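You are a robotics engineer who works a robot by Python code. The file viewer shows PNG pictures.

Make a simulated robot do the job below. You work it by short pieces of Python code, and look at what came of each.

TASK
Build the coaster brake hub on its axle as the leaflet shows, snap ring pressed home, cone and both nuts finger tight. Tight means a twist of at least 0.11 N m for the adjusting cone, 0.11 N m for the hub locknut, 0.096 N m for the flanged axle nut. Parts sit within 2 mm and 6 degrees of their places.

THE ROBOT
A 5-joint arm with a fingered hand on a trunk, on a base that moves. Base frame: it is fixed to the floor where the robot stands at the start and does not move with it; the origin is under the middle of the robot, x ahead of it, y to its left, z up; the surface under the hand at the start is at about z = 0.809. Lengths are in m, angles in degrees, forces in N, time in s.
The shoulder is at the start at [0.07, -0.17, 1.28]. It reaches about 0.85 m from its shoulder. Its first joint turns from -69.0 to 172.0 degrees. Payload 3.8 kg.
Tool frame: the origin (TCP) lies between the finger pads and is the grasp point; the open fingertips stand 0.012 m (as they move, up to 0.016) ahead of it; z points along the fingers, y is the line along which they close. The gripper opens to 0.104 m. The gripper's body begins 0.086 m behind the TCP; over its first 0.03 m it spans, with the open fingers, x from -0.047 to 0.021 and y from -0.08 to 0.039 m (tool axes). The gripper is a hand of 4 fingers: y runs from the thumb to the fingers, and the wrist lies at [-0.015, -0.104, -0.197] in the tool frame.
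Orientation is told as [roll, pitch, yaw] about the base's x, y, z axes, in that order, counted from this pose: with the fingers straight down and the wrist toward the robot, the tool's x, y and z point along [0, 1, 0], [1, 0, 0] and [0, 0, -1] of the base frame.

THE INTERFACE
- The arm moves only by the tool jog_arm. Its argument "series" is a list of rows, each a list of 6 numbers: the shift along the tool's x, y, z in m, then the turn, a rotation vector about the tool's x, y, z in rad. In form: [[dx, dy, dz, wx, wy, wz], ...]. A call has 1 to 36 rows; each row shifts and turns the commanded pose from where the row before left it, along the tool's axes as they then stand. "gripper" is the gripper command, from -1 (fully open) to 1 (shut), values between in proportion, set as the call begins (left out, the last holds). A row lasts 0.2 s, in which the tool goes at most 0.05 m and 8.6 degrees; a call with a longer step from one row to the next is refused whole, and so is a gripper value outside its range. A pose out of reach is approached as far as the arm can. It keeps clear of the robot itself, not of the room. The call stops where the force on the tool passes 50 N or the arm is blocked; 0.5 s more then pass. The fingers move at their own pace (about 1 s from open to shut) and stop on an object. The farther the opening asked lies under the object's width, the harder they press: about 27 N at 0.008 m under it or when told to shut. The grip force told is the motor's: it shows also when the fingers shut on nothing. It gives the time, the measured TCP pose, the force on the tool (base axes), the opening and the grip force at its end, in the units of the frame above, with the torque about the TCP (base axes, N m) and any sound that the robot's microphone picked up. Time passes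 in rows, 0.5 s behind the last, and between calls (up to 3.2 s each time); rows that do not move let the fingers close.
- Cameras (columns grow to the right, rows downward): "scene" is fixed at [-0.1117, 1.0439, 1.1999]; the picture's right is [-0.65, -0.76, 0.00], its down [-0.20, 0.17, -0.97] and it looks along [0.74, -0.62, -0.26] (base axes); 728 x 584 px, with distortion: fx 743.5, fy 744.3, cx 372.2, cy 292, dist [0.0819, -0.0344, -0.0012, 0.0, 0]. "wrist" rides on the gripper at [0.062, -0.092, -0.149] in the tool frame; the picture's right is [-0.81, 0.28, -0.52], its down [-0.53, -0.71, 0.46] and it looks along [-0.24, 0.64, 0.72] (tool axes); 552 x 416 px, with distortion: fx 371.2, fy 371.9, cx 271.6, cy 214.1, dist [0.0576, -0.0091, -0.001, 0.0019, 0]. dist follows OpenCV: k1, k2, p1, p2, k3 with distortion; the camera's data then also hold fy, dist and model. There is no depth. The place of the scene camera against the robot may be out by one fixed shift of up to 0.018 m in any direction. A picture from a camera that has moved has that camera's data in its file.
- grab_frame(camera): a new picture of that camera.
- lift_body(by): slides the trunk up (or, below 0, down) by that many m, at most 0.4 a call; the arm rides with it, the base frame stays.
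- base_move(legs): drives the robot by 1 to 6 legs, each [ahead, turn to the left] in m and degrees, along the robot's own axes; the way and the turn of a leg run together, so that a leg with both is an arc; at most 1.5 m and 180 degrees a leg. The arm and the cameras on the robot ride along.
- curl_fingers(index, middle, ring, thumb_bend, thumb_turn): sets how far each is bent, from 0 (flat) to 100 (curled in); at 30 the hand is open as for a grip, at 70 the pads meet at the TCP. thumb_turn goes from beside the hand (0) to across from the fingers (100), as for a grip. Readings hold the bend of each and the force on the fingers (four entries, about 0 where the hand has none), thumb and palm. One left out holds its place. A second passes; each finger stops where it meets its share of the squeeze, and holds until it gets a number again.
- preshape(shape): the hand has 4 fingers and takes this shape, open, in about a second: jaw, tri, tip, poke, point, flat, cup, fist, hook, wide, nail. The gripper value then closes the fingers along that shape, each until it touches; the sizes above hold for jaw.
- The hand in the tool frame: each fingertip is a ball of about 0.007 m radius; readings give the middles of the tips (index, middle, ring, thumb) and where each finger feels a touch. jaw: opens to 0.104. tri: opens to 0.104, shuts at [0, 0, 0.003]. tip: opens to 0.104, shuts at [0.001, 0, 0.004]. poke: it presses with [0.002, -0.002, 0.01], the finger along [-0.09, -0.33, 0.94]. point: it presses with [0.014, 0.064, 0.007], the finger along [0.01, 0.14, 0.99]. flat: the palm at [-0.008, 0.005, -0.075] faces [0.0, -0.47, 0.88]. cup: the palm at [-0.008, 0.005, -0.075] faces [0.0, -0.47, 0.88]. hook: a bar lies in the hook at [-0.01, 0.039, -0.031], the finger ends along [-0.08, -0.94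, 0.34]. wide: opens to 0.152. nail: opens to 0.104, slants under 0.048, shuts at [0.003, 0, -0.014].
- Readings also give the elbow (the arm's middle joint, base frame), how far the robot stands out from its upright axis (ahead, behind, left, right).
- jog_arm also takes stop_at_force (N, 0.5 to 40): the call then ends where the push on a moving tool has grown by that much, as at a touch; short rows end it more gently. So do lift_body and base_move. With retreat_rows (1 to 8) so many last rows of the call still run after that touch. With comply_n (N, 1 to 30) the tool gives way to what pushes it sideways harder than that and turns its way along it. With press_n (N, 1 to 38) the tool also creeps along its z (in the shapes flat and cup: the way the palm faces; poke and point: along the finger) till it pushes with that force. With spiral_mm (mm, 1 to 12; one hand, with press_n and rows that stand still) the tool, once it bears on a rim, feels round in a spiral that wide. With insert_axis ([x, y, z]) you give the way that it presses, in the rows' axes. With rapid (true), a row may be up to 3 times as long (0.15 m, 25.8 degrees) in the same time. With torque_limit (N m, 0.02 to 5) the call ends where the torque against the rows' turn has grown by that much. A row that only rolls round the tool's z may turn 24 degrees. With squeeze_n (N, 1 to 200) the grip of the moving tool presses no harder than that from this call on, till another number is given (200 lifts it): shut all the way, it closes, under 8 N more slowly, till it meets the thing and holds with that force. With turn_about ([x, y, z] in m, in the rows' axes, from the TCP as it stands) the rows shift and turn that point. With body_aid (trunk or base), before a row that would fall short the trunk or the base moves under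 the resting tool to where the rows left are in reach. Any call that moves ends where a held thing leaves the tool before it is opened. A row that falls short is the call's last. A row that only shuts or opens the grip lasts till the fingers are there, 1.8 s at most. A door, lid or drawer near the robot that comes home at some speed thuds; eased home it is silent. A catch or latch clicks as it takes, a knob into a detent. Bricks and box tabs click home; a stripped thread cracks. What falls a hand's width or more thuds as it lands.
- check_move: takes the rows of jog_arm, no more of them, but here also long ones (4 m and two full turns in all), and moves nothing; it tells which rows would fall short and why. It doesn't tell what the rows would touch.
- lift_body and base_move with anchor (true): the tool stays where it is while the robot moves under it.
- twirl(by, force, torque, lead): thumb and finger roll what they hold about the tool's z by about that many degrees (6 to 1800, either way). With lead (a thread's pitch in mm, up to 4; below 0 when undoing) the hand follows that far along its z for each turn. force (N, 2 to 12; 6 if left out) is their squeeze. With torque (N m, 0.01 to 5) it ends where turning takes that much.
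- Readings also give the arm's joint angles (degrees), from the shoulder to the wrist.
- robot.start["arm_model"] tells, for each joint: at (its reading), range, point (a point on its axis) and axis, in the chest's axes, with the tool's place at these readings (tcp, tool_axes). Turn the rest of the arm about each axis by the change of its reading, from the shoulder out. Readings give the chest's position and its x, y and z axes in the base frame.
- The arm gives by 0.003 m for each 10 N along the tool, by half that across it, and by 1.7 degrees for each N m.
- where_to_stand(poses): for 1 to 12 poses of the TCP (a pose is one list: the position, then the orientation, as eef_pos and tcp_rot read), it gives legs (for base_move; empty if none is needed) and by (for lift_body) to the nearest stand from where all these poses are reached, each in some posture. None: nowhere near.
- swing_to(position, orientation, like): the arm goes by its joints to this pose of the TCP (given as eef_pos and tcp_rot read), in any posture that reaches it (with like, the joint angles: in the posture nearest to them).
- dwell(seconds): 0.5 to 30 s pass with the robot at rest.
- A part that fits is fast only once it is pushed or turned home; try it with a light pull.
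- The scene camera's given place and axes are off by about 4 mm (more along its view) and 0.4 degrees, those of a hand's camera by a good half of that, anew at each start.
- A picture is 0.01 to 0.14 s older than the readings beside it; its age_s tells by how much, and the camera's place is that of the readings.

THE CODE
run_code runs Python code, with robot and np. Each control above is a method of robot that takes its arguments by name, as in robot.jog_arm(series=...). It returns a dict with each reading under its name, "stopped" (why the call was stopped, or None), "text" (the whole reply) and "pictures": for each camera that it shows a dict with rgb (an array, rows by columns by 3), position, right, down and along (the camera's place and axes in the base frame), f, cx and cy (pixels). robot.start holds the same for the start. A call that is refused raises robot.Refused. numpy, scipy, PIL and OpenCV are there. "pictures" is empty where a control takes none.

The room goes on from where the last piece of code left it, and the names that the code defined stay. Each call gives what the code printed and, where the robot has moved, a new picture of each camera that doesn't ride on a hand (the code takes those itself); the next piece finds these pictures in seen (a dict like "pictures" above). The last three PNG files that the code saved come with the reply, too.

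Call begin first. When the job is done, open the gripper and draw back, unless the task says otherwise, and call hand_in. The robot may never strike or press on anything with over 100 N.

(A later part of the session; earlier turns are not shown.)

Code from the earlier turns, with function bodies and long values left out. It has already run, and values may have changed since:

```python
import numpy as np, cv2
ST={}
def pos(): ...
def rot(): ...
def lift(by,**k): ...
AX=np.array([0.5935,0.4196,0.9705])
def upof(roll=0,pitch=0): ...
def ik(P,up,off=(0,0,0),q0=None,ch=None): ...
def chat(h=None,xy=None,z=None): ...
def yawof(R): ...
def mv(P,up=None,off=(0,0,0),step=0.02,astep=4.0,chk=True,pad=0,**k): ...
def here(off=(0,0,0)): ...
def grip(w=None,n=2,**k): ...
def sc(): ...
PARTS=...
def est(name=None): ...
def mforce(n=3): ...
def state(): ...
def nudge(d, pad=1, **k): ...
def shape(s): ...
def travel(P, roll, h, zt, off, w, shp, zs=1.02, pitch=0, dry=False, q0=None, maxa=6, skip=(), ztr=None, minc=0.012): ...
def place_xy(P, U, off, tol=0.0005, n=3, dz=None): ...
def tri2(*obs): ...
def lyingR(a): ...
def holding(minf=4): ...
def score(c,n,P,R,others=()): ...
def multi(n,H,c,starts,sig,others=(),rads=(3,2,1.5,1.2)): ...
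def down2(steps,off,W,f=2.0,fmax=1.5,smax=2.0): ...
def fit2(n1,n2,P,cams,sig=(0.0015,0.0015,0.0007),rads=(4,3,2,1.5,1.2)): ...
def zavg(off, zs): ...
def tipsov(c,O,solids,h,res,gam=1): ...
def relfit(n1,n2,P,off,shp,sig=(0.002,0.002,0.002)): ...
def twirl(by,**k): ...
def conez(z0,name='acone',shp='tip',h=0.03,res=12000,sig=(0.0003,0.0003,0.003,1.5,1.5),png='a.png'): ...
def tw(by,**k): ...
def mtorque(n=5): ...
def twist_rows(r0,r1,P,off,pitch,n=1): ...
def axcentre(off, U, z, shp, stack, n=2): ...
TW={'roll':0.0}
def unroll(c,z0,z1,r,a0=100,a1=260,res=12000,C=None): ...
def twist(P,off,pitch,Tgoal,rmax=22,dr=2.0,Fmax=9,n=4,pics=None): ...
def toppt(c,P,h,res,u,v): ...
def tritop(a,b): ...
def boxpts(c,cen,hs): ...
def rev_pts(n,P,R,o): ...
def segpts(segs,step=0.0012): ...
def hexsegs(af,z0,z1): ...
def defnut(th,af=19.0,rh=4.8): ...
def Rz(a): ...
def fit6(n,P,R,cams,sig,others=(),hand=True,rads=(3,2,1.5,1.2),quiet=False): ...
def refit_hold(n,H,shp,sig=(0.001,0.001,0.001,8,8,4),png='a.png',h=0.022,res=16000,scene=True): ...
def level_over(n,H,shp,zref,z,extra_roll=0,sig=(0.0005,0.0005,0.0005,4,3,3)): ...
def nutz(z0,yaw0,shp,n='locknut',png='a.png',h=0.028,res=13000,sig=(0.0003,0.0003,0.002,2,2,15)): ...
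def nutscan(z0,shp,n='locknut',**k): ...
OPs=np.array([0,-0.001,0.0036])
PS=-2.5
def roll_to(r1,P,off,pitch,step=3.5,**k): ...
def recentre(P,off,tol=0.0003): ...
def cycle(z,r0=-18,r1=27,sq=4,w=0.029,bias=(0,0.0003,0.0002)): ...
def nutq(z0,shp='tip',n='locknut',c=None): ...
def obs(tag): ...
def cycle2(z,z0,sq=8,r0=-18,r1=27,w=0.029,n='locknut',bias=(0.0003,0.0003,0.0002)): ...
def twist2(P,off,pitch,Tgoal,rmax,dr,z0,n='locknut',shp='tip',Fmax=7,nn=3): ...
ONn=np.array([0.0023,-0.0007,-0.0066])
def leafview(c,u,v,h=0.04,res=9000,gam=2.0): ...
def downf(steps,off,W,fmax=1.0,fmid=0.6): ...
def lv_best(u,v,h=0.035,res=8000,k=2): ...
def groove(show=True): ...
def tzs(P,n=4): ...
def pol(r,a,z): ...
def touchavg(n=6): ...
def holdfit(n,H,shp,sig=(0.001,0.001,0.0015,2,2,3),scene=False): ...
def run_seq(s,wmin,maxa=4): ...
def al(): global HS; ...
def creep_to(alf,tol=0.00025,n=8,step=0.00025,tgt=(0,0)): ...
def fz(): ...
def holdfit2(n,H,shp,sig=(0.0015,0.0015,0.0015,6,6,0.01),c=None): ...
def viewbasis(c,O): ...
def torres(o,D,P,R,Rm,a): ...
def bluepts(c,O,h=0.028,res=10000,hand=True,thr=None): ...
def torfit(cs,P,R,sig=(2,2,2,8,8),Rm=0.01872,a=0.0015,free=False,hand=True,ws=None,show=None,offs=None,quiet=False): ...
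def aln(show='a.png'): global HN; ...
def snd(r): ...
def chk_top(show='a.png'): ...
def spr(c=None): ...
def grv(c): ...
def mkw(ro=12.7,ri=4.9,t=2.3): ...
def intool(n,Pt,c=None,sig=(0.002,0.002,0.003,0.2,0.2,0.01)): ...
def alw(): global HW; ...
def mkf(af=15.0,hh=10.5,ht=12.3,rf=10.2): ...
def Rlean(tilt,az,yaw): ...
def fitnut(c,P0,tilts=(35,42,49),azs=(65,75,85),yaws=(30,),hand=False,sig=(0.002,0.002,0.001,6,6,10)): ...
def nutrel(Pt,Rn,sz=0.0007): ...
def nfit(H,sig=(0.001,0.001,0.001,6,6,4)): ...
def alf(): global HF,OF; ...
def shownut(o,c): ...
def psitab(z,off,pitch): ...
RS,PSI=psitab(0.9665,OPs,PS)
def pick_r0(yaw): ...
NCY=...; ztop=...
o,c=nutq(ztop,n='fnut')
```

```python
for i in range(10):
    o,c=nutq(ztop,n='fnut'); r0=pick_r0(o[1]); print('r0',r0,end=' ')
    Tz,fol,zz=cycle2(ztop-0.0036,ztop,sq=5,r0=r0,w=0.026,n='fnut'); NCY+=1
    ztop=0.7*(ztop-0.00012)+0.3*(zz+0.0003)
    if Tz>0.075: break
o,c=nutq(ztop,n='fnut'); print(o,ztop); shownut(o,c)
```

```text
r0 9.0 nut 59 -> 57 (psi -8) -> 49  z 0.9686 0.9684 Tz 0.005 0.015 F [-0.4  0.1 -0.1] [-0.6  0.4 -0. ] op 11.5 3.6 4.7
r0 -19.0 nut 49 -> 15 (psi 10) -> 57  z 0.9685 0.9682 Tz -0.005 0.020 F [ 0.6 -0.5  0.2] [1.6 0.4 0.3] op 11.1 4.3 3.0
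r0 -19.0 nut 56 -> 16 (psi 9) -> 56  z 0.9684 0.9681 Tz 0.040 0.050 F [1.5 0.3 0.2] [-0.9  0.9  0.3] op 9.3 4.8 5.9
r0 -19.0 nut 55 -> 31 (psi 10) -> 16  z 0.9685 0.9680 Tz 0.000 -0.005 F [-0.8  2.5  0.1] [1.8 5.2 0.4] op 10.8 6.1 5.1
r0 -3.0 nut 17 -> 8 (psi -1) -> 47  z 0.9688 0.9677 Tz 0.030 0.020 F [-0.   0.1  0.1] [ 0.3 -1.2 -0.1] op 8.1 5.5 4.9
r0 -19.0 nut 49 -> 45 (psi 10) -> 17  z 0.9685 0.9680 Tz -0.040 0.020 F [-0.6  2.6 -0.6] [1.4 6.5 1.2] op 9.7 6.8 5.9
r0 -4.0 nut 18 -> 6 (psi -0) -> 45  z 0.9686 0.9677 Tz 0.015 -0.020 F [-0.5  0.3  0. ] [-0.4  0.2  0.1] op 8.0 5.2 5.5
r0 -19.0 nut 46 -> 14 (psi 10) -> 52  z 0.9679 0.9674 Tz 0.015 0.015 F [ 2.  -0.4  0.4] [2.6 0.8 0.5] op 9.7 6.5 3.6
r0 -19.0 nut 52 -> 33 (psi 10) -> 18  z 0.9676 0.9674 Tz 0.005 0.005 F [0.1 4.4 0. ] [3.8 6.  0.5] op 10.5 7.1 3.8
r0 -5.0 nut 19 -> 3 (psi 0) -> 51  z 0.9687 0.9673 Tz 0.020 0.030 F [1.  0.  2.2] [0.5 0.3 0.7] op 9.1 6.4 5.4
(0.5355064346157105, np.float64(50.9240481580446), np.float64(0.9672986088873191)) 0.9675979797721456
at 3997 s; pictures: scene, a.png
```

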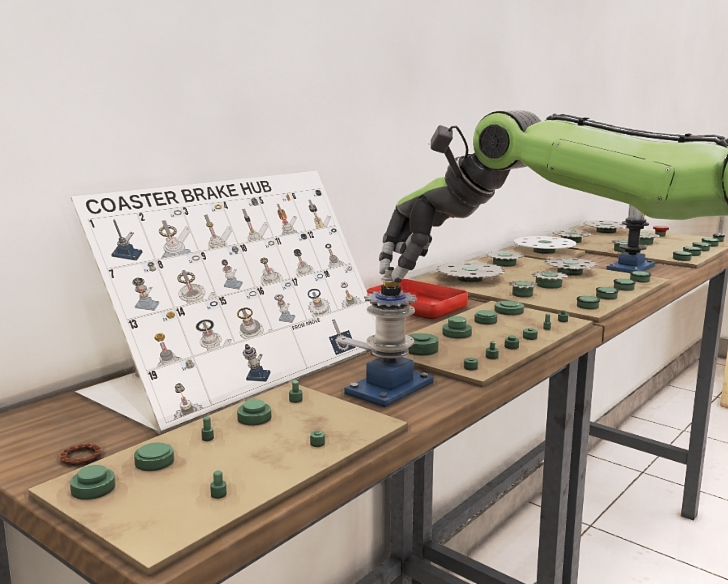

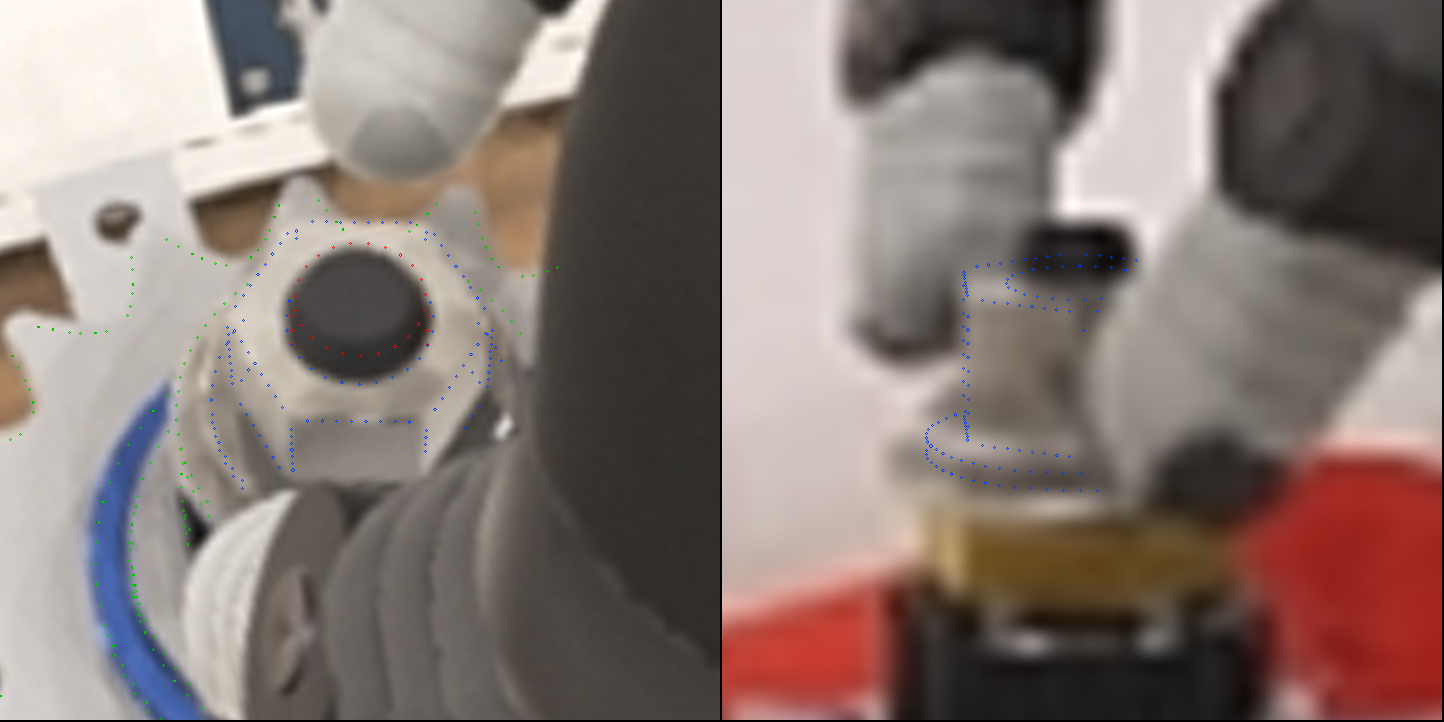

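```python
stuck=0
for i in range(8):
    o,c=nutq(ztop,n='fnut'); r0=pick_r0(o[1]); print('r0',r0,end=' ')
    Tz,fol,zz=cycle2(ztop-0.0034,ztop,sq=7,r0=r0,w=0.026,n='fnut',bias=(0.0003,0.0009,0.0002)); NCY+=1
    ztop=0.7*(ztop-0.0001)+0.3*(zz+0.0003)
    if Tz>0.07: break
o,c=nutq(ztop,n='fnut'); print(o,ztop); shownut(o,c)
```

```text
r0 -19.0 nut 51 -> 14 (psi 10) -> 52  z 0.9677 0.9672 Tz 0.030 -0.030 F [-0.9 -1.1 -0.1] [0.  1.6 0.2] op 9.9 6.1 6.3
r0 -19.0 nut 52 -> 39 (psi 9) -> 45  z 0.9674 0.9679 Tz 0.020 0.035 F [0.3 5.8 0.8] [1.  5.5 0.4] op 5.9 8.5 5.4
r0 -19.0 nut 44 -> 13 (psi 10) -> 54  z 0.9675 0.9670 Tz 0.030 -0.015 F [ 1.9  1.5 -0.1] [1.4 1.1 0.1] op 12.5 6.4 5.1
r0 -19.0 nut 53 -> 15 (psi 10) -> 22  z 0.9674 0.9673 Tz 0.015 0.030 F [-1.8  4.1 -0.5] [3.4 6.4 0.3] op 9.7 8.9 6.1
r0 -7.0 nut 21 -> 4 (psi 2) -> 45  z 0.9679 0.9670 Tz -0.005 0.015 F [-0.2  0.4 -0.2] [-0.7 -0.3 -0. ] op 9.8 6.5 7.1
r0 -19.0 nut 45 -> 19 (psi 10) -> 53  z 0.9672 0.9668 Tz -0.015 0.015 F [1.1 0.9 0.7] [2.4 1.8 0.2] op 10.2 8.4 6.1
r0 -19.0 nut 52 -> 16 (psi 10) -> 53  z 0.9675 0.9669 Tz 0.030 0.035 F [ 0.3  0.  -0.2] [ 1.7  1.1 -0.1] op 10.3 7.1 5.6
r0 -19.0 nut 51 -> 16 (psi 10) -> 21  z 0.9674 0.9666 Tz 0.045 0.035 F [-1.1 -0.4 -2.6] [0.5 6.  0.2] op 13.0 6.6 5.8
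(0.5963775729846484, np.float64(21.21728993136464), np.float64(0.9666145732755483)) 0.9669891578273464
at 4098 s; pictures: scene, a.png
```

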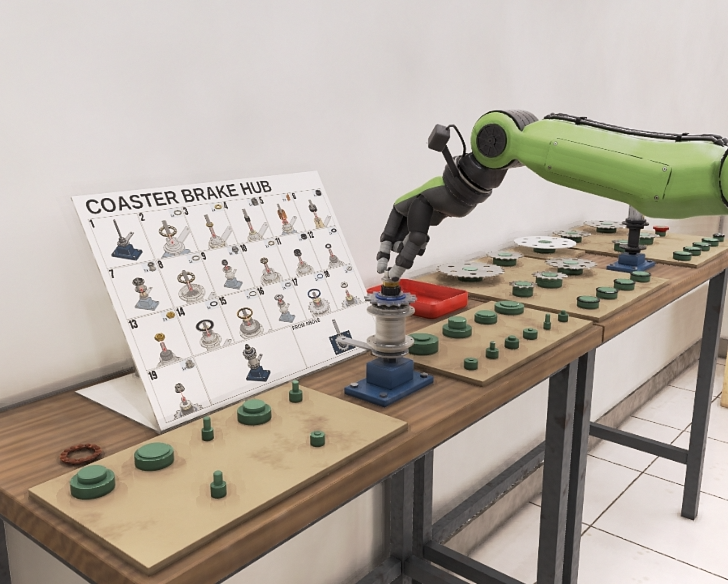

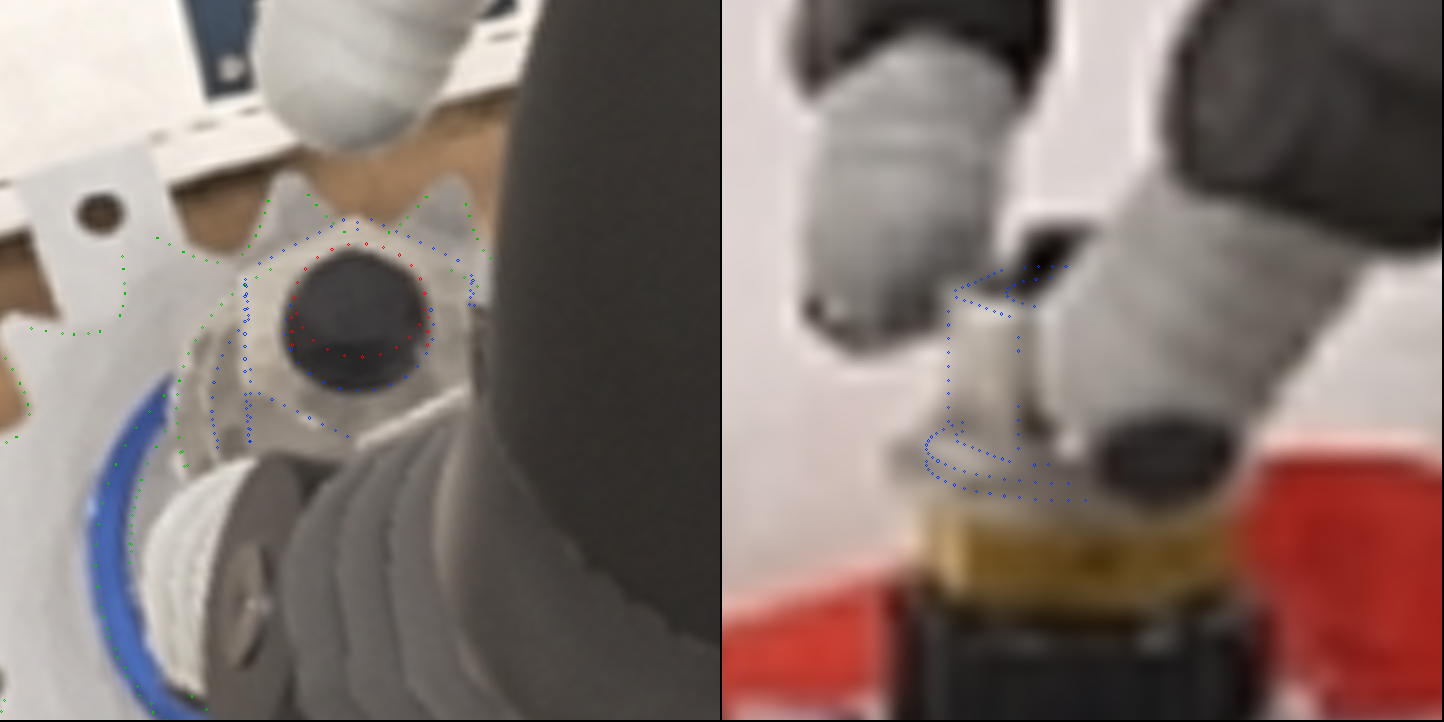

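```python
lift(0.03); est()
shape('nail'); grip(0.018,4); SHP='nail'; print(ST['opening'],ST['fingertips'])
RS,PSI=psitab(0.964,ONn,0.0); print(RS[::4],np.round(PSI[::4]))
o,c=nutq(0.9668,shp='nail',n='fnut'); print(o)
r0=float(RS[np.argmin(np.abs(PSI-o[1]))]); print(r0)
U=upof(r0,0.0); est()
mv(np.r_[AX[:2],0.99],U,ONn,step=0.01,pad=1); TW['roll']=r0; place_xy(np.r_[AX[:2],0.99],U,ONn)
W=(mforce()+mforce())/2
ok=downf([0.014,0.007],ONn,W)
Pt_=np.r_[AX[:2],0.9640]
est(); ok=downf([here(ONn)[2]-Pt_[2]],ONn,W)
recentre(Pt_,ONn); o,c=nutq(0.9668,shp='nail',n='fnut'); print(o,here(ONn),yawof(rot())); shownut(o,c)
```

```text
0.0182 [[0.003, 0.0167, -0.0139], [-0.0088, -0.0037, -0.048], [-0.025, -0.0078, -0.0545], [0.0029, -0.0168, -0.0145]]
[-26. -22. -18. -14. -10.  -6.  -2.   2.   6.  10.  14.  18.  22.  26.] [ 48.  45.  40.  35.  30.  25.  19.  13.   7.   2.  -4.  -9. -13. -17.]
code307:4: RuntimeWarning: invalid value encountered in scalar divide
  return float((w*np.exp(-d*d/0.25)).sum()/len(X))
(nan, np.float64(0.0), np.float64(0.9668))
11.0
[0.5934 0.4194 0.9748] [ 0.26 -0.15  0.04] [0.0, 0.0, 0.1, 0.1, 0.0, 0.0] 
[0.5936 0.4205 0.9682] [0.19 0.14 0.3 ] [0.0, 0.0, 0.0, 0.1, 0.0, 0.0] 
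[0.5944 0.4205 0.9631] [0.14 0.02 0.02] [0.0, 0.1, 0.1, 0.1, 0.0, 0.0] 
(0.5042044673257041, np.float64(17.92934769343317), np.float64(0.9667194051011007)) [0.5933 0.42   0.9643] 0.19999999999999998
at 4113 s; pictures: scene, a.png
```

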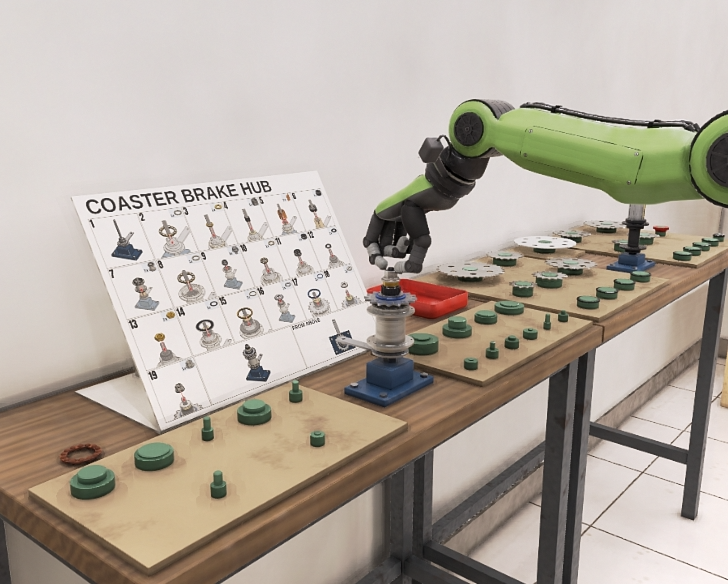

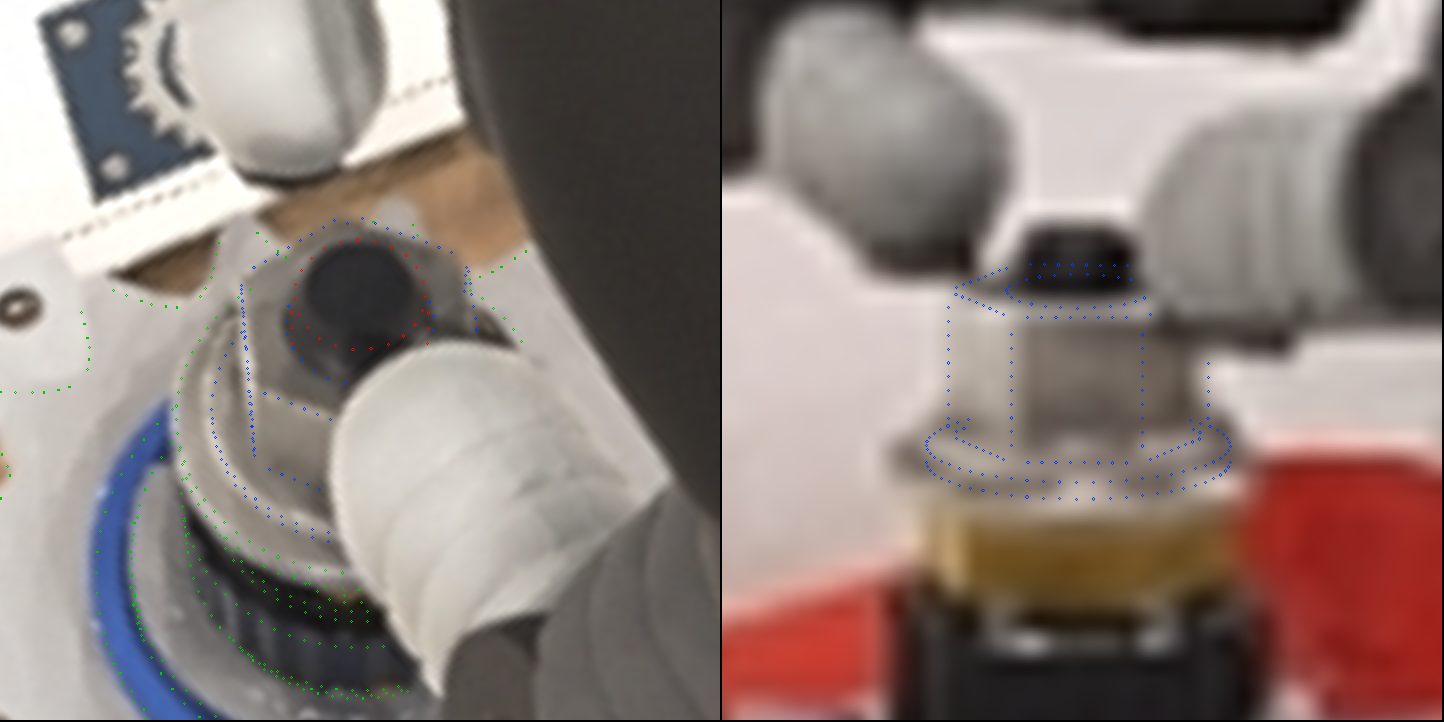

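```python
Pt_=np.r_[AX[:2],0.9629]
roll_to(-2.5,Pt_,ONn,0.0,step=3); recentre(Pt_,ONn); est(); print(here(ONn),yawof(rot()))
T0,F0=mtorque(4); print(T0,F0)
grip(None,5,squeeze_n=8); print(ST['opening'],ST['finger forces']); touchavg(2)
print(tzs(Pt_))
if min(ST['finger forces'][0],ST['finger forces'][4])>4:
    log=twist2(Pt_,ONn,0,0.13,18,2.5,0.9667,n='fnut',shp='nail')
o,c=nutq(0.9667,shp='nail',n='fnut'); shownut(o,c)
```

```text
[0.5943 0.4202 0.9634] 19.7
[ 0.    0.01 -0.01] [ 0.025  -0.1075  0.08  ]
0.0096 [7.2, 0.0, 0.0, 0.1, 6.5, 0.1]
touch [[-0.3, 5.7, -8.0], [nan, nan, nan], [nan, nan, nan], [-0.6, -9.1, -8.4]] tips [[2.7, 12.5, -12.9], [-8.0, -2.2, -57.9], [2.3, -14.4, -15.1]] f [7.2 0.  0.  0.  6.4 0. ] op 0.0096
(np.float64(-0.015254000000000104), array([0.495, 1.03 , 1.14 ]))
roll 0.0 psi 16.3 nut 19.4 Tz 0.020 (0.01) F [0.5 0.1 0.7] [7.1, 0.0] 7.0 op 9.4 [[-1.0, 5.7, -8.5], [-1.0, -8.6, -8.1]]
roll 2.5 psi 12.5 nut 18.4 Tz 0.069 (0.03) F [1.6 1.6 2.5] [9.1, 0.0] 7.3 op 9.5 [[-0.5, 5.6, -7.2], [1.5, -8.6, -8.4]]
roll 5.0 psi 8.9 nut 9.8 Tz 0.066 (0.07) F [1.9 0.8 2.6] [9.4, 0.0] 7.6 op 9.5 [[-0.7, 5.3, -8.0], [2.3, -8.5, -8.3]]
roll 7.5 psi 5.3 nut 15.0 Tz 0.108 (0.11) F [2.2 0.4 2.8] [10.2, 0.0] 8.0 op 9.5 [[-1.1, 6.9, -6.0], [3.3, -9.3, -8.3]]
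roll 10.0 psi 1.7 nut 5.8 Tz 0.106 (0.08) F [2.7 0.3 2.8] [10.5, 0.1] 7.2 op 10.0 [[-0.5, 6.5, -7.3], [5.6, -9.1, -8.8]]
roll 12.5 psi -1.5 nut 51.5 Tz 0.080 (0.05) F [2.4 0.4 2.6] [8.6, 0.0] 7.1 op 10.3 [[0.0, 7.7, -7.6], [5.1, -9.2, -7.9]]
roll 15.0 psi -4.8 nut 46.4 Tz 0.093 (0.09) F [2.7 0.1 3.3] [9.8, 0.0] 7.6 op 10.4 [[0.5, 7.1, -7.8], [4.7, -9.2, -7.7]]
roll 17.5 psi -7.8 nut 8.3 Tz 0.066 (0.11) F [ 1.9 -1.8  3.2] [10.3, 0.1] 8.4 op 10.2 [[1.0, 6.4, -7.9], [3.7, -10.0, -8.5]]
roll 20.0 psi -11.0 nut 7.9 Tz 0.077 (0.09) F [ 1.6 -1.3  2.9] [9.9, 0.1] 8.6 op 10.2 [[1.5, 6.7, -7.7], [3.4, -10.1, -6.8]]
at 4141 s; pictures: scene, a.png
```

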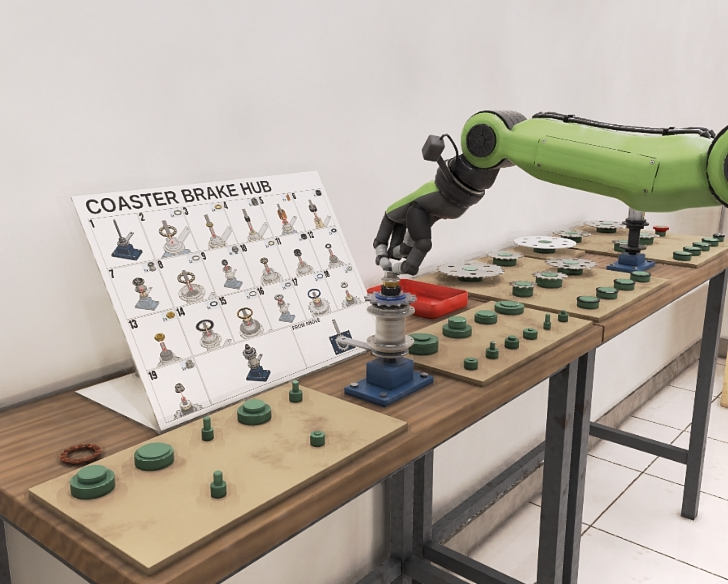

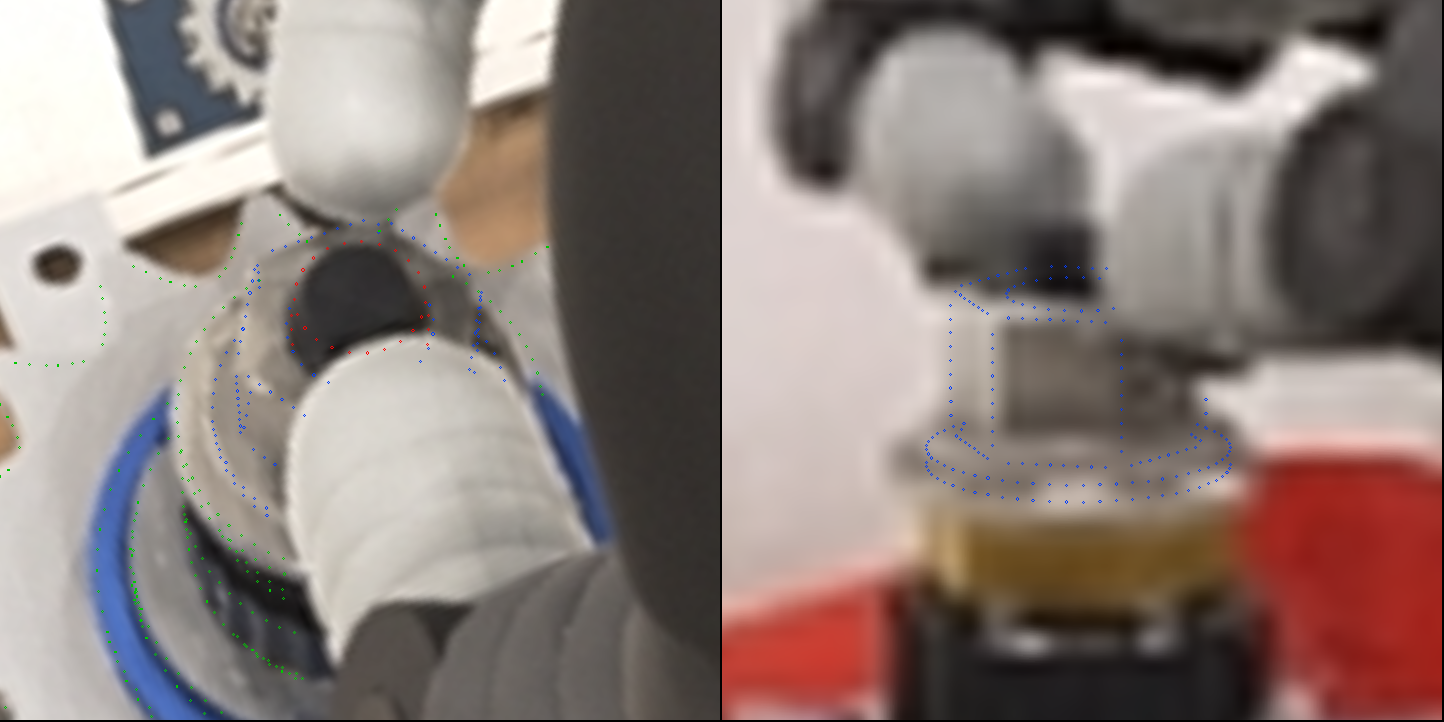

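```python
grip(0.018,3); print(ST['finger forces'])
roll_to(8,Pt_,ONn,0.0,step=3)
o,c=nutq(0.9666,shp='nail',n='fnut'); print(o); shownut(o,c)
o2,_=nutq(0.9666,shp='nail',n='fnut'); print(o2)
yw=(o[1]+o2[1])/2
if 0<yw<25:
    r0=float(RS[np.argmin(np.abs(PSI-(yw+2)))]); print(r0)
    Pt_=np.r_[AX[:2],0.9626]
    roll_to(r0,Pt_,ONn,0.0,step=3); recentre(Pt_,ONn); est(); print(here(ONn),yawof(rot()))
    T0,F0=mtorque(6); print(T0,F0)
    grip(None,5,squeeze_n=8); grip(None,3,squeeze_n=16); print(ST['opening'],ST['finger forces']); touchavg(2)
    print(tzs(Pt_))
    if min(ST['finger forces'][0],ST['finger forces'][4])>9:
        log=twist2(Pt_,ONn,0,0.15,r0+16,1.5,0.9666,n='fnut',shp='nail',nn=4)
        print(tzs(Pt_,8))
```

```text
[0.0, 0.0, 0.0, 0.0, 0.0, 0.1]
(0.3967254529553318, np.float64(7.769203057748003), np.float64(0.966633594611257))
(0.4117670191702734, np.float64(8.064873268768874), np.float64(0.966638070259218))
4.0
[0.5935 0.4189 0.9619] 9.999999999999998
[-0.0067  0.0083  0.0017] [-0.0517  0.1983  0.0467]
0.009 [15.5, 0.0, 0.1, 0.0, 13.6, 0.0]
touch [[1.0, 7.0, -7.5], [nan, nan, nan], [nan, nan, nan], [-0.8, -8.1, -8.0]] tips [[4.9, 10.4, -13.3], [-9.0, -2.3, -58.4], [2.6, -13.8, -15.0]] f [15.5  0.1  0.   0.  13.4  0.1] op 0.0086
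(np.float64(0.02209299999999998), array([2.155, 0.045, 1.845]))
roll 5.5 psi 8.0 nut 16.5 Tz 0.033 (0.04) F [ 4.4 -1.6  0.9] [16.0, 0.1] 12.4 op 8.5 [[0.5, 6.5, -7.4], [0.1, -8.2, -7.9]]
roll 7.0 psi 6.1 nut 11.5 Tz 0.114 (0.08) F [ 4.3 -2.3  0.7] [16.1, 0.1] 12.5 op 8.4 [[0.6, 6.6, -7.0], [2.8, -7.9, -7.6]]
roll 8.5 psi 3.9 nut 8.8 Tz 0.106 (0.12) F [ 4.9 -2.3  1.1] [16.7, 0.1] 12.5 op 8.1 [[0.7, 6.7, -6.9], [4.3, -7.9, -7.9]]
roll 10.0 psi 2.1 nut 35.4 Tz 0.129 (0.11) F [ 5.6 -0.3  2.4] [18.6, 0.1] 13.7 op 8.2 [[-0.2, 6.8, -6.3], [1.3, -8.1, -6.6]]
roll 11.5 psi 0.0 nut 6.3 Tz 0.154 (0.12) F [ 5.7 -1.2  1.8] [18.5, 0.0] 13.2 op 8.7 [[-0.6, 7.1, -6.8], [2.1, -7.6, -7.0]]
(np.float64(0.10597487499999973), array([5.6837, 0.0362, 1.9087]))
at 4170 s; pictures: scene, a.png
```

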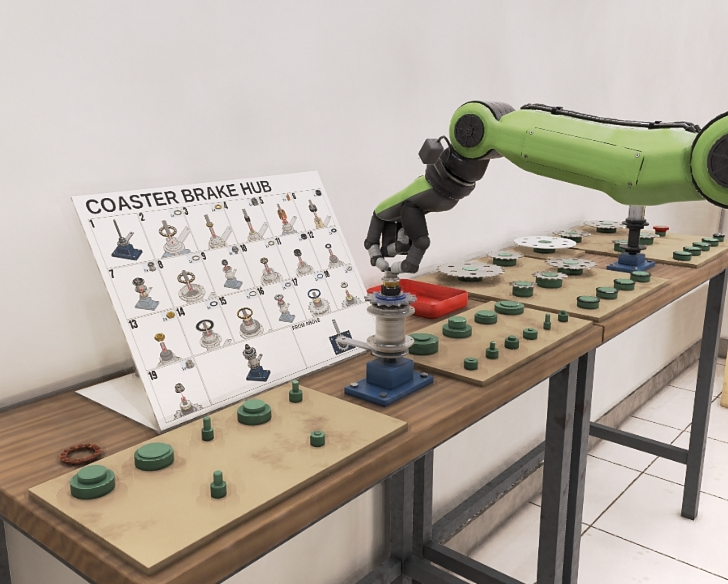

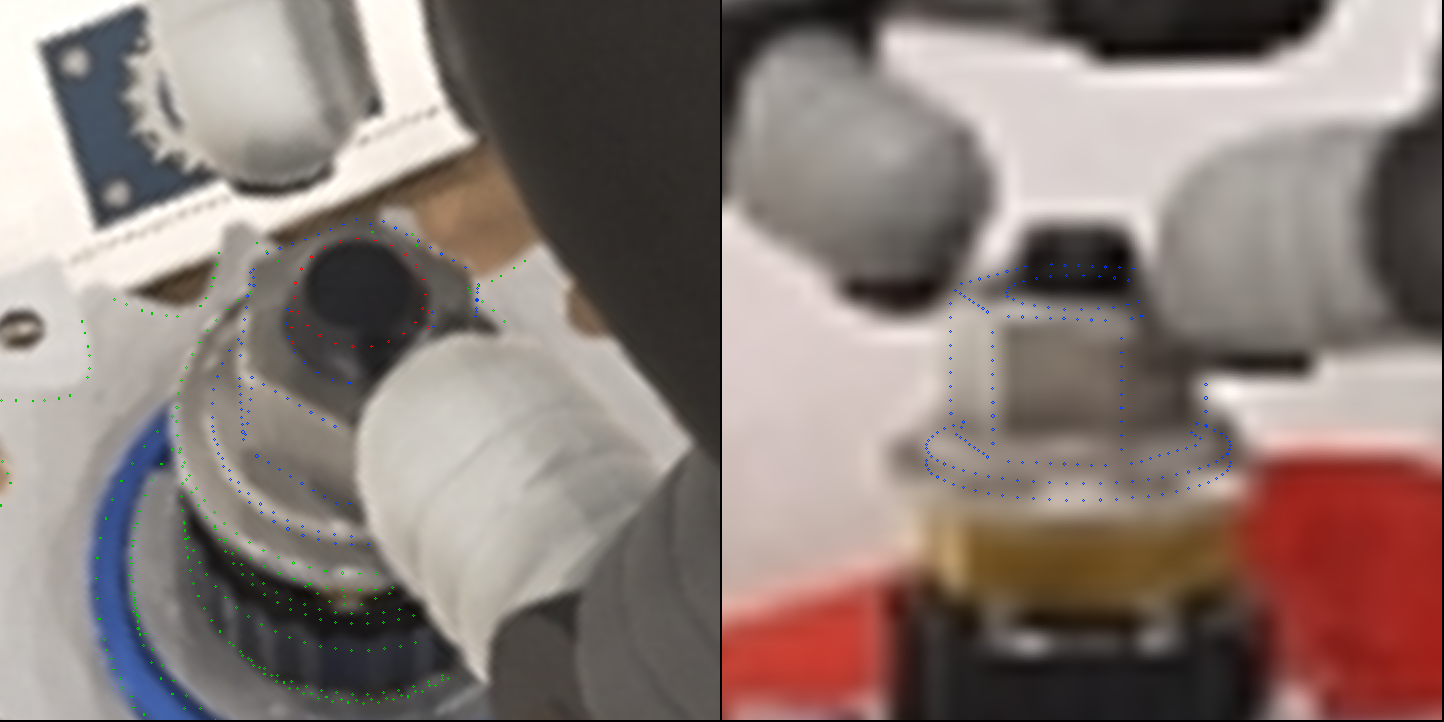

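```python
Pt2=Pt_+[0.0009,0,0.0003]
nudge([0.0009,0,0.0003])
def tz2(n=8):
    T,F=mtorque(n); Ta=T-np.cross(Pt_-pos(),F); return Ta[2],F
print(tz2(4),ST['finger forces'])
for i in range(6):
    r_=roll_to(TW['roll']+1.5,Pt2,ONn,0.0,step=1.5); t0=r_['ft_torque'][2]
    tz,F=tz2(6); print('roll %.1f psi %.1f Tz %.3f (%.2f)'%(TW['roll'],yawof(rot()),tz,t0),np.round(F,1),ST['finger forces'],ST['opening'],ST.get('touch'))
    if tz>0.145 or np.linalg.norm(F)>9: break
print(tz2(8))
```

```text
(np.float64(0.04961499999999982), array([4.1625, 1.8875, 2.4   ])) [17.7, 0.0, 0.0, 0.0, 14.9, 0.0]
roll 13.0 psi -2.2 Tz 0.057 (0.10) [2.9 3.5 0.9] [15.9, 0.0, 0.0, 0.1, 13.9, 0.0] 0.0087 [[-0.002, 0.0068, -0.0059], None, None, [0.0022, -0.0083, -0.007]]
roll 14.5 psi -4.1 Tz 0.051 (0.05) [2.5 4.1 1.1] [15.5, 0.1, 0.0, 0.0, 14.0, 0.0] 0.0087 [[-0.001, 0.007, -0.0063], None, None, [0.0023, -0.0089, -0.0063]]
roll 16.0 psi -5.9 Tz 0.081 (0.06) [3.3 5.3 2.8] [16.7, 0.0, 0.1, 0.0, 14.3, 0.1] 0.0088 [[-0.0009, 0.0069, -0.0072], None, None, [0.0028, -0.0095, -0.0075]]
roll 17.5 psi -7.7 Tz 0.077 (0.07) [4.  5.4 0.8] [16.9, 0.1, 0.0, 0.0, 14.0, 0.1] 0.0087 [[-0.0013, 0.0072, -0.0076], None, None, [0.0032, -0.0091, -0.0062]]
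roll 19.0 psi -9.5 Tz 0.091 (0.10) [3.5 4.6 0.6] [17.2, 0.1, 0.1, 0.0, 14.3, 0.0] 0.0087 [[-0.0013, 0.0068, -0.0069], None, None, [0.0023, -0.0089, -0.0067]]
roll 20.5 psi -11.2 Tz 0.139 (0.15) [3.4 3.3 2. ] [18.5, 0.1, 0.0, 0.0, 15.2, 0.0] 0.0088 [[-0.0014, 0.0067, -0.008], None, None, [0.0019, -0.0085, -0.0076]]
(np.float64(0.14764487499999965), array([3.8887, 2.3563, 1.6912]))
at 4198 s; pictures: scene
```

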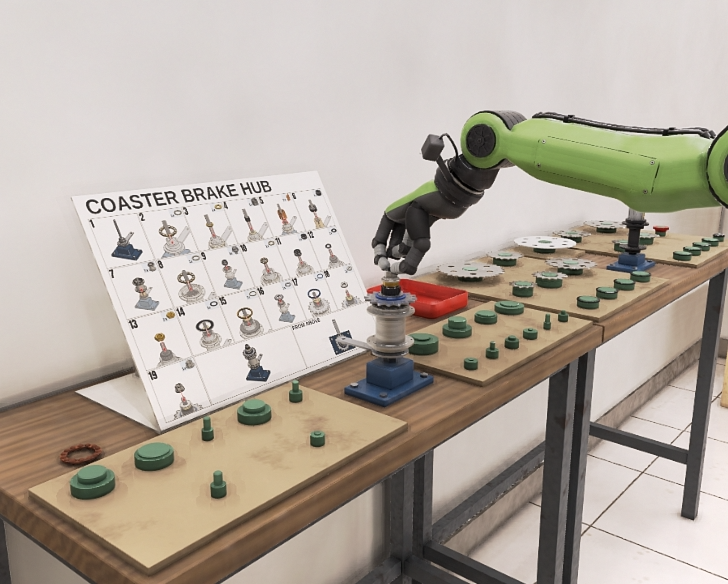

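```python
r_=roll_to(TW['roll']+1.0,Pt2,ONn,0.0,step=1.0); print(r_['ft_torque'],tz2(8),ST['finger forces'])
grip(None,2,squeeze_n=6); print(tz2(2),ST['finger forces'])
grip(0.02,3); print(ST['finger forces'])
o,c=nutq(0.9666,shp='nail',n='fnut'); print(o,yawof(rot())); shownut(o,c)
lift(0.012); print(ST['finger forces'])
```

```text
[-0.01, 0.03, 0.2] (np.float64(0.1282342499999999), array([3.6562, 3.1387, 2.335 ])) [25.6, 0.0, 0.0, 0.0, 13.1, 0.0]
(np.float64(0.0981384999999999), array([4.215, 7.8  , 2.31 ])) [17.9, 0.1, 0.0, 0.0, 5.5, 0.1]
[0.0, 0.0, 0.0, 0.1, 0.0, 0.0]
(0.4777980450607341, np.float64(53.90144306604134), np.float64(0.9665799589599142)) -12.000000000000002
[0.1, 0.0, 0.1, 0.0, 0.0, 0.0]
at 4208 s; pictures: scene, a.png
```

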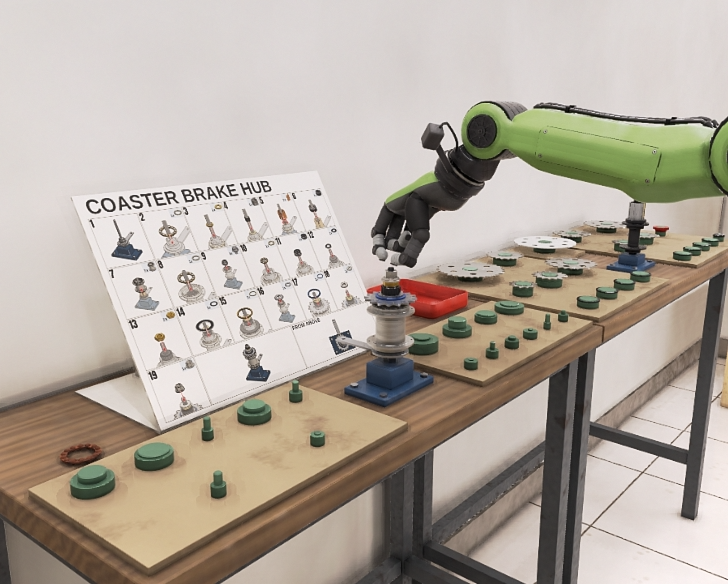

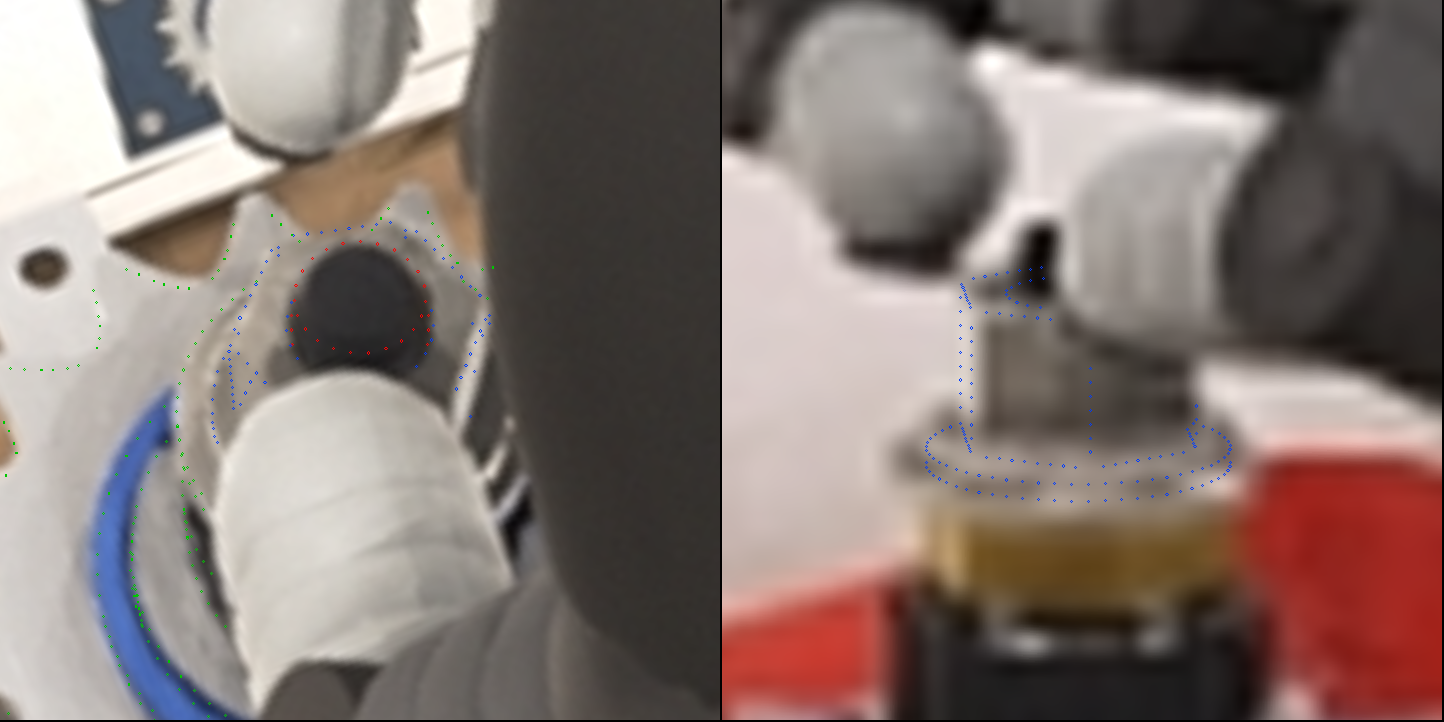

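```python
lift(0.025); PARTS['hub8']=(AX[0],AX[1],0.0087,0.967)
est(); print(here(ONn))
s=travel(np.r_[AX[:2],0.995],1,36,1.45,ONn,0.02,'nail',zs=0.995,pitch=0)
print(ST['stopped'])
RS,PSI=psitab(0.995,ONn,0.0); print(RS[20:40:2],np.round(PSI[20:40:2]))
```

```text
NEW out of reach, approached as far as the arm can row 1
[0.5949 0.424  0.9989]
travel (0.0234, (23.4, 'thumb0', 'axle'), (0.105, 'wrist-axle'), [0.596, 0.425, 0.985]) 0.982 psi -5.1 q [0.0, 26.0, 105.0, -78.0, 48.0] end (0.0269, (26.9, 'thumb0', 'axle'), (0.112, 'wrist-axle'))
 t 4214.6 p [0.592, 0.4169, 0.9884] rpy [0.9, 0.3, -5.1] F [0.7, 0.6, -0.2] T [0.01, 0.03, 0.0] op 0.0198 g 0.1 q [0.2, 25.5, 104.6, -77.5, 47.5] base [0.0039, 0.4263, 35.8] cz 1.4519
None
[-6. -4. -2.  0.  2.  4.  6.  8. 10. 12.] [  6.   3.  -0.  -3.  -6.  -9. -11. -13. -15. -17.]
at 4215 s; pictures: scene
```

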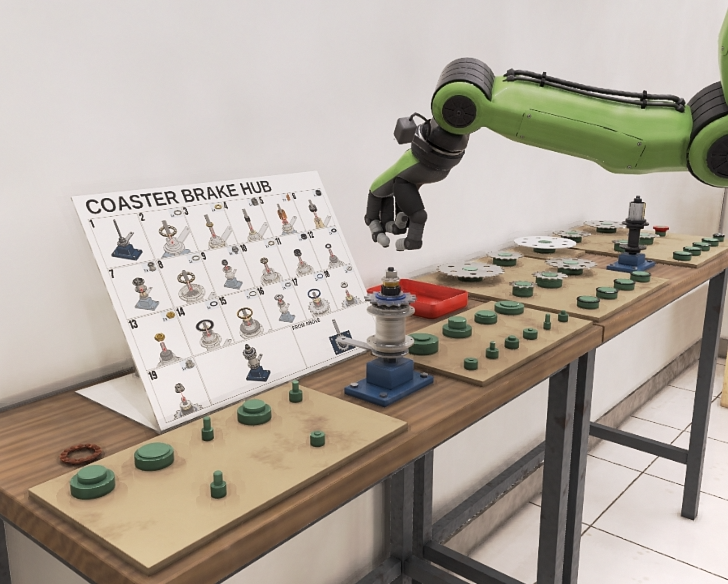

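```python
U=upof(1,0); TW['roll']=1; place_xy(np.r_[AX[:2],0.99],U,ONn); mv(np.r_[AX[:2],0.99],U,ONn,step=0.01,pad=1)
grip(0.026,2)
W=(mforce()+mforce())/2
ok=downf([0.014,0.007],ONn,W)
Pt_=np.r_[AX[:2],0.9634]
est(); ok=downf([here(ONn)[2]-Pt_[2]],ONn,W)
ON2=np.array([0.0026,-0.0012,-0.0066])
recentre(Pt_,ON2); est(); print(here(ON2),yawof(rot()))
ys=[nutq(0.9666,shp='nail',n='fnut') for i in range(3)]; print([np.round(y[0],3) for y in ys])
cA=ys[-1][1]; sA=sc(); shownut(ys[-1][0],cA)
```

```text
[0.5935 0.4202 0.9759] [ 0.06  0.3  -0.01] [0.0, 0.0, 0.1, 0.1, 0.0, 0.0] 
[0.5932 0.4198 0.9689] [ 0.28  0.42 -0.22] [0.0, 0.0, 0.0, 0.0, 0.1, 0.0] 
[0.5936 0.4199 0.9629] [-0.03  0.05 -0.2 ] [0.1, 0.0, 0.1, 0.0, 0.0, 0.0] 
[0.5933 0.4197 0.964 ] -4.3999999999999995
[array([ 0.467, 59.758,  0.966]), array([ 0.468, 59.724,  0.966]), array([ 0.482, 59.639,  0.966])]
at 4224 s; pictures: scene, a.png
```

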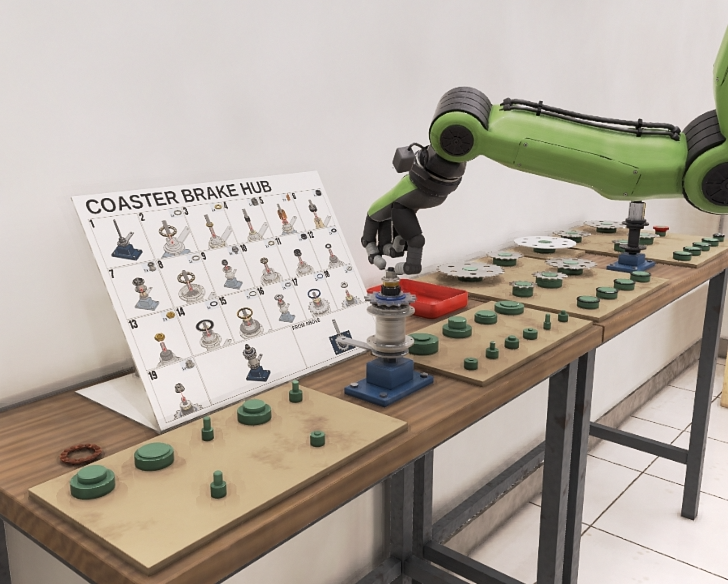

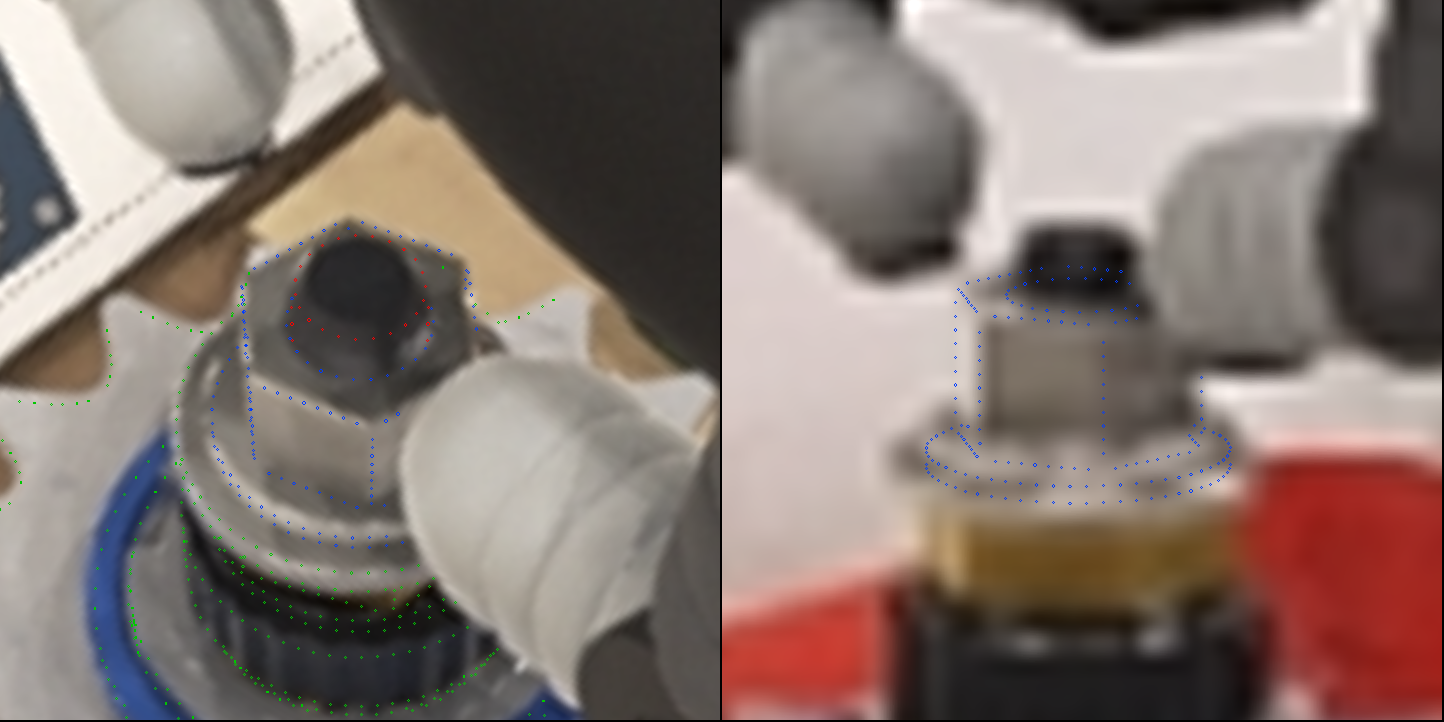

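```python
Pt_=np.r_[AX[:2],0.9629]
roll_to(-1.5,Pt_,ON2,0.0,step=2.5); recentre(Pt_,ON2); est(); print(here(ON2),yawof(rot()))
T0,F0=mtorque(6); print(T0,F0)
grip(0.016,2); grip(None,5,squeeze_n=7); grip(None,3,squeeze_n=14); print(ST['opening'],ST['finger forces']); print(tz2(4))
if min(ST['finger forces'][0],ST['finger forces'][4])>9:
    for i in range(12):
        r_=roll_to(TW['roll']+1.0,Pt_,ON2,0.0,step=1.0); t0=r_['ft_torque'][2]
        tz,F=tz2(5); print('roll %.1f psi %.1f Tz %.3f (%.2f)'%(TW['roll'],yawof(rot()),tz,t0),np.round(F,1),ST['finger forces'],ST['opening'],ST.get('touch'))
        if tz>0.135 or np.linalg.norm(F)>8: break
    print(tz2(8))
grip(0.026,3); print(ST['finger forces'])
roll_to(1,Pt_+[0,0,0.001],ON2,0.0,step=3)
ys=[nutq(0.9666,shp='nail',n='fnut') for i in range(3)]; print([np.round(y[0],3) for y in ys])
shownut(ys[-1][0],ys[-1][1])
```

```text
[0.5936 0.4198 0.963 ] -0.8000000000000002
[ 0.0033  0.0067 -0.    ] [-0.0783 -0.0717  0.04  ]
0.0095 [11.7, 0.0, 0.0, 0.0, 11.2, 0.1]
(np.float64(-0.013427750000000006), array([ 0.8325, -0.9925,  1.0175]))
roll -0.5 psi -2.3 Tz 0.039 (0.04) [1.8 1.6 0.9] [12.7, 0.1, 0.0, 0.0, 11.0, 0.1] 0.0094 [[-0.0005, 0.0075, -0.0073], None, None, [-0.0008, -0.0083, -0.0075]]
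roll 0.5 psi -3.7 Tz 0.036 (0.07) [2.  2.  0.7] [12.8, 0.0, 0.0, 0.0, 11.0, 0.1] 0.0093 [[-0.0009, 0.0073, -0.0072], None, None, [-0.0016, -0.0073, -0.008]]
roll 1.5 psi -5.1 Tz 0.074 (0.03) [2.7 1.5 1.1] [13.8, 0.0, 0.1, 0.1, 11.5, 0.1] 0.0093 [[-0.0008, 0.0074, -0.0075], None, None, [-0.0012, -0.0087, -0.0083]]
roll 2.5 psi -6.4 Tz 0.081 (0.14) [2.6 0.8 1.7] [14.3, 0.0, 0.0, 0.0, 11.8, 0.0] 0.0094 [[-0.001, 0.0069, -0.0065], None, None, [-0.0002, -0.0081, -0.0089]]
roll 3.5 psi -7.4 Tz 0.146 (0.14) [4.6 1.2 2. ] [15.8, 0.0, 0.0, 0.0, 11.9, 0.0] 0.0093 [[-0.0016, 0.0071, -0.0069], None, None, [0.0026, -0.0085, -0.0075]]
(np.float64(0.13960299999999995), array([4.6   , 0.8275, 2.1938]))
[0.0, 0.0, 0.1, 0.0, 0.0, 0.0]
[array([ 0.456, 59.454,  0.966]), array([ 0.453, 59.584,  0.966]), array([ 0.465, 59.418,  0.966])]
at 4257 s; pictures: scene, a.png
```

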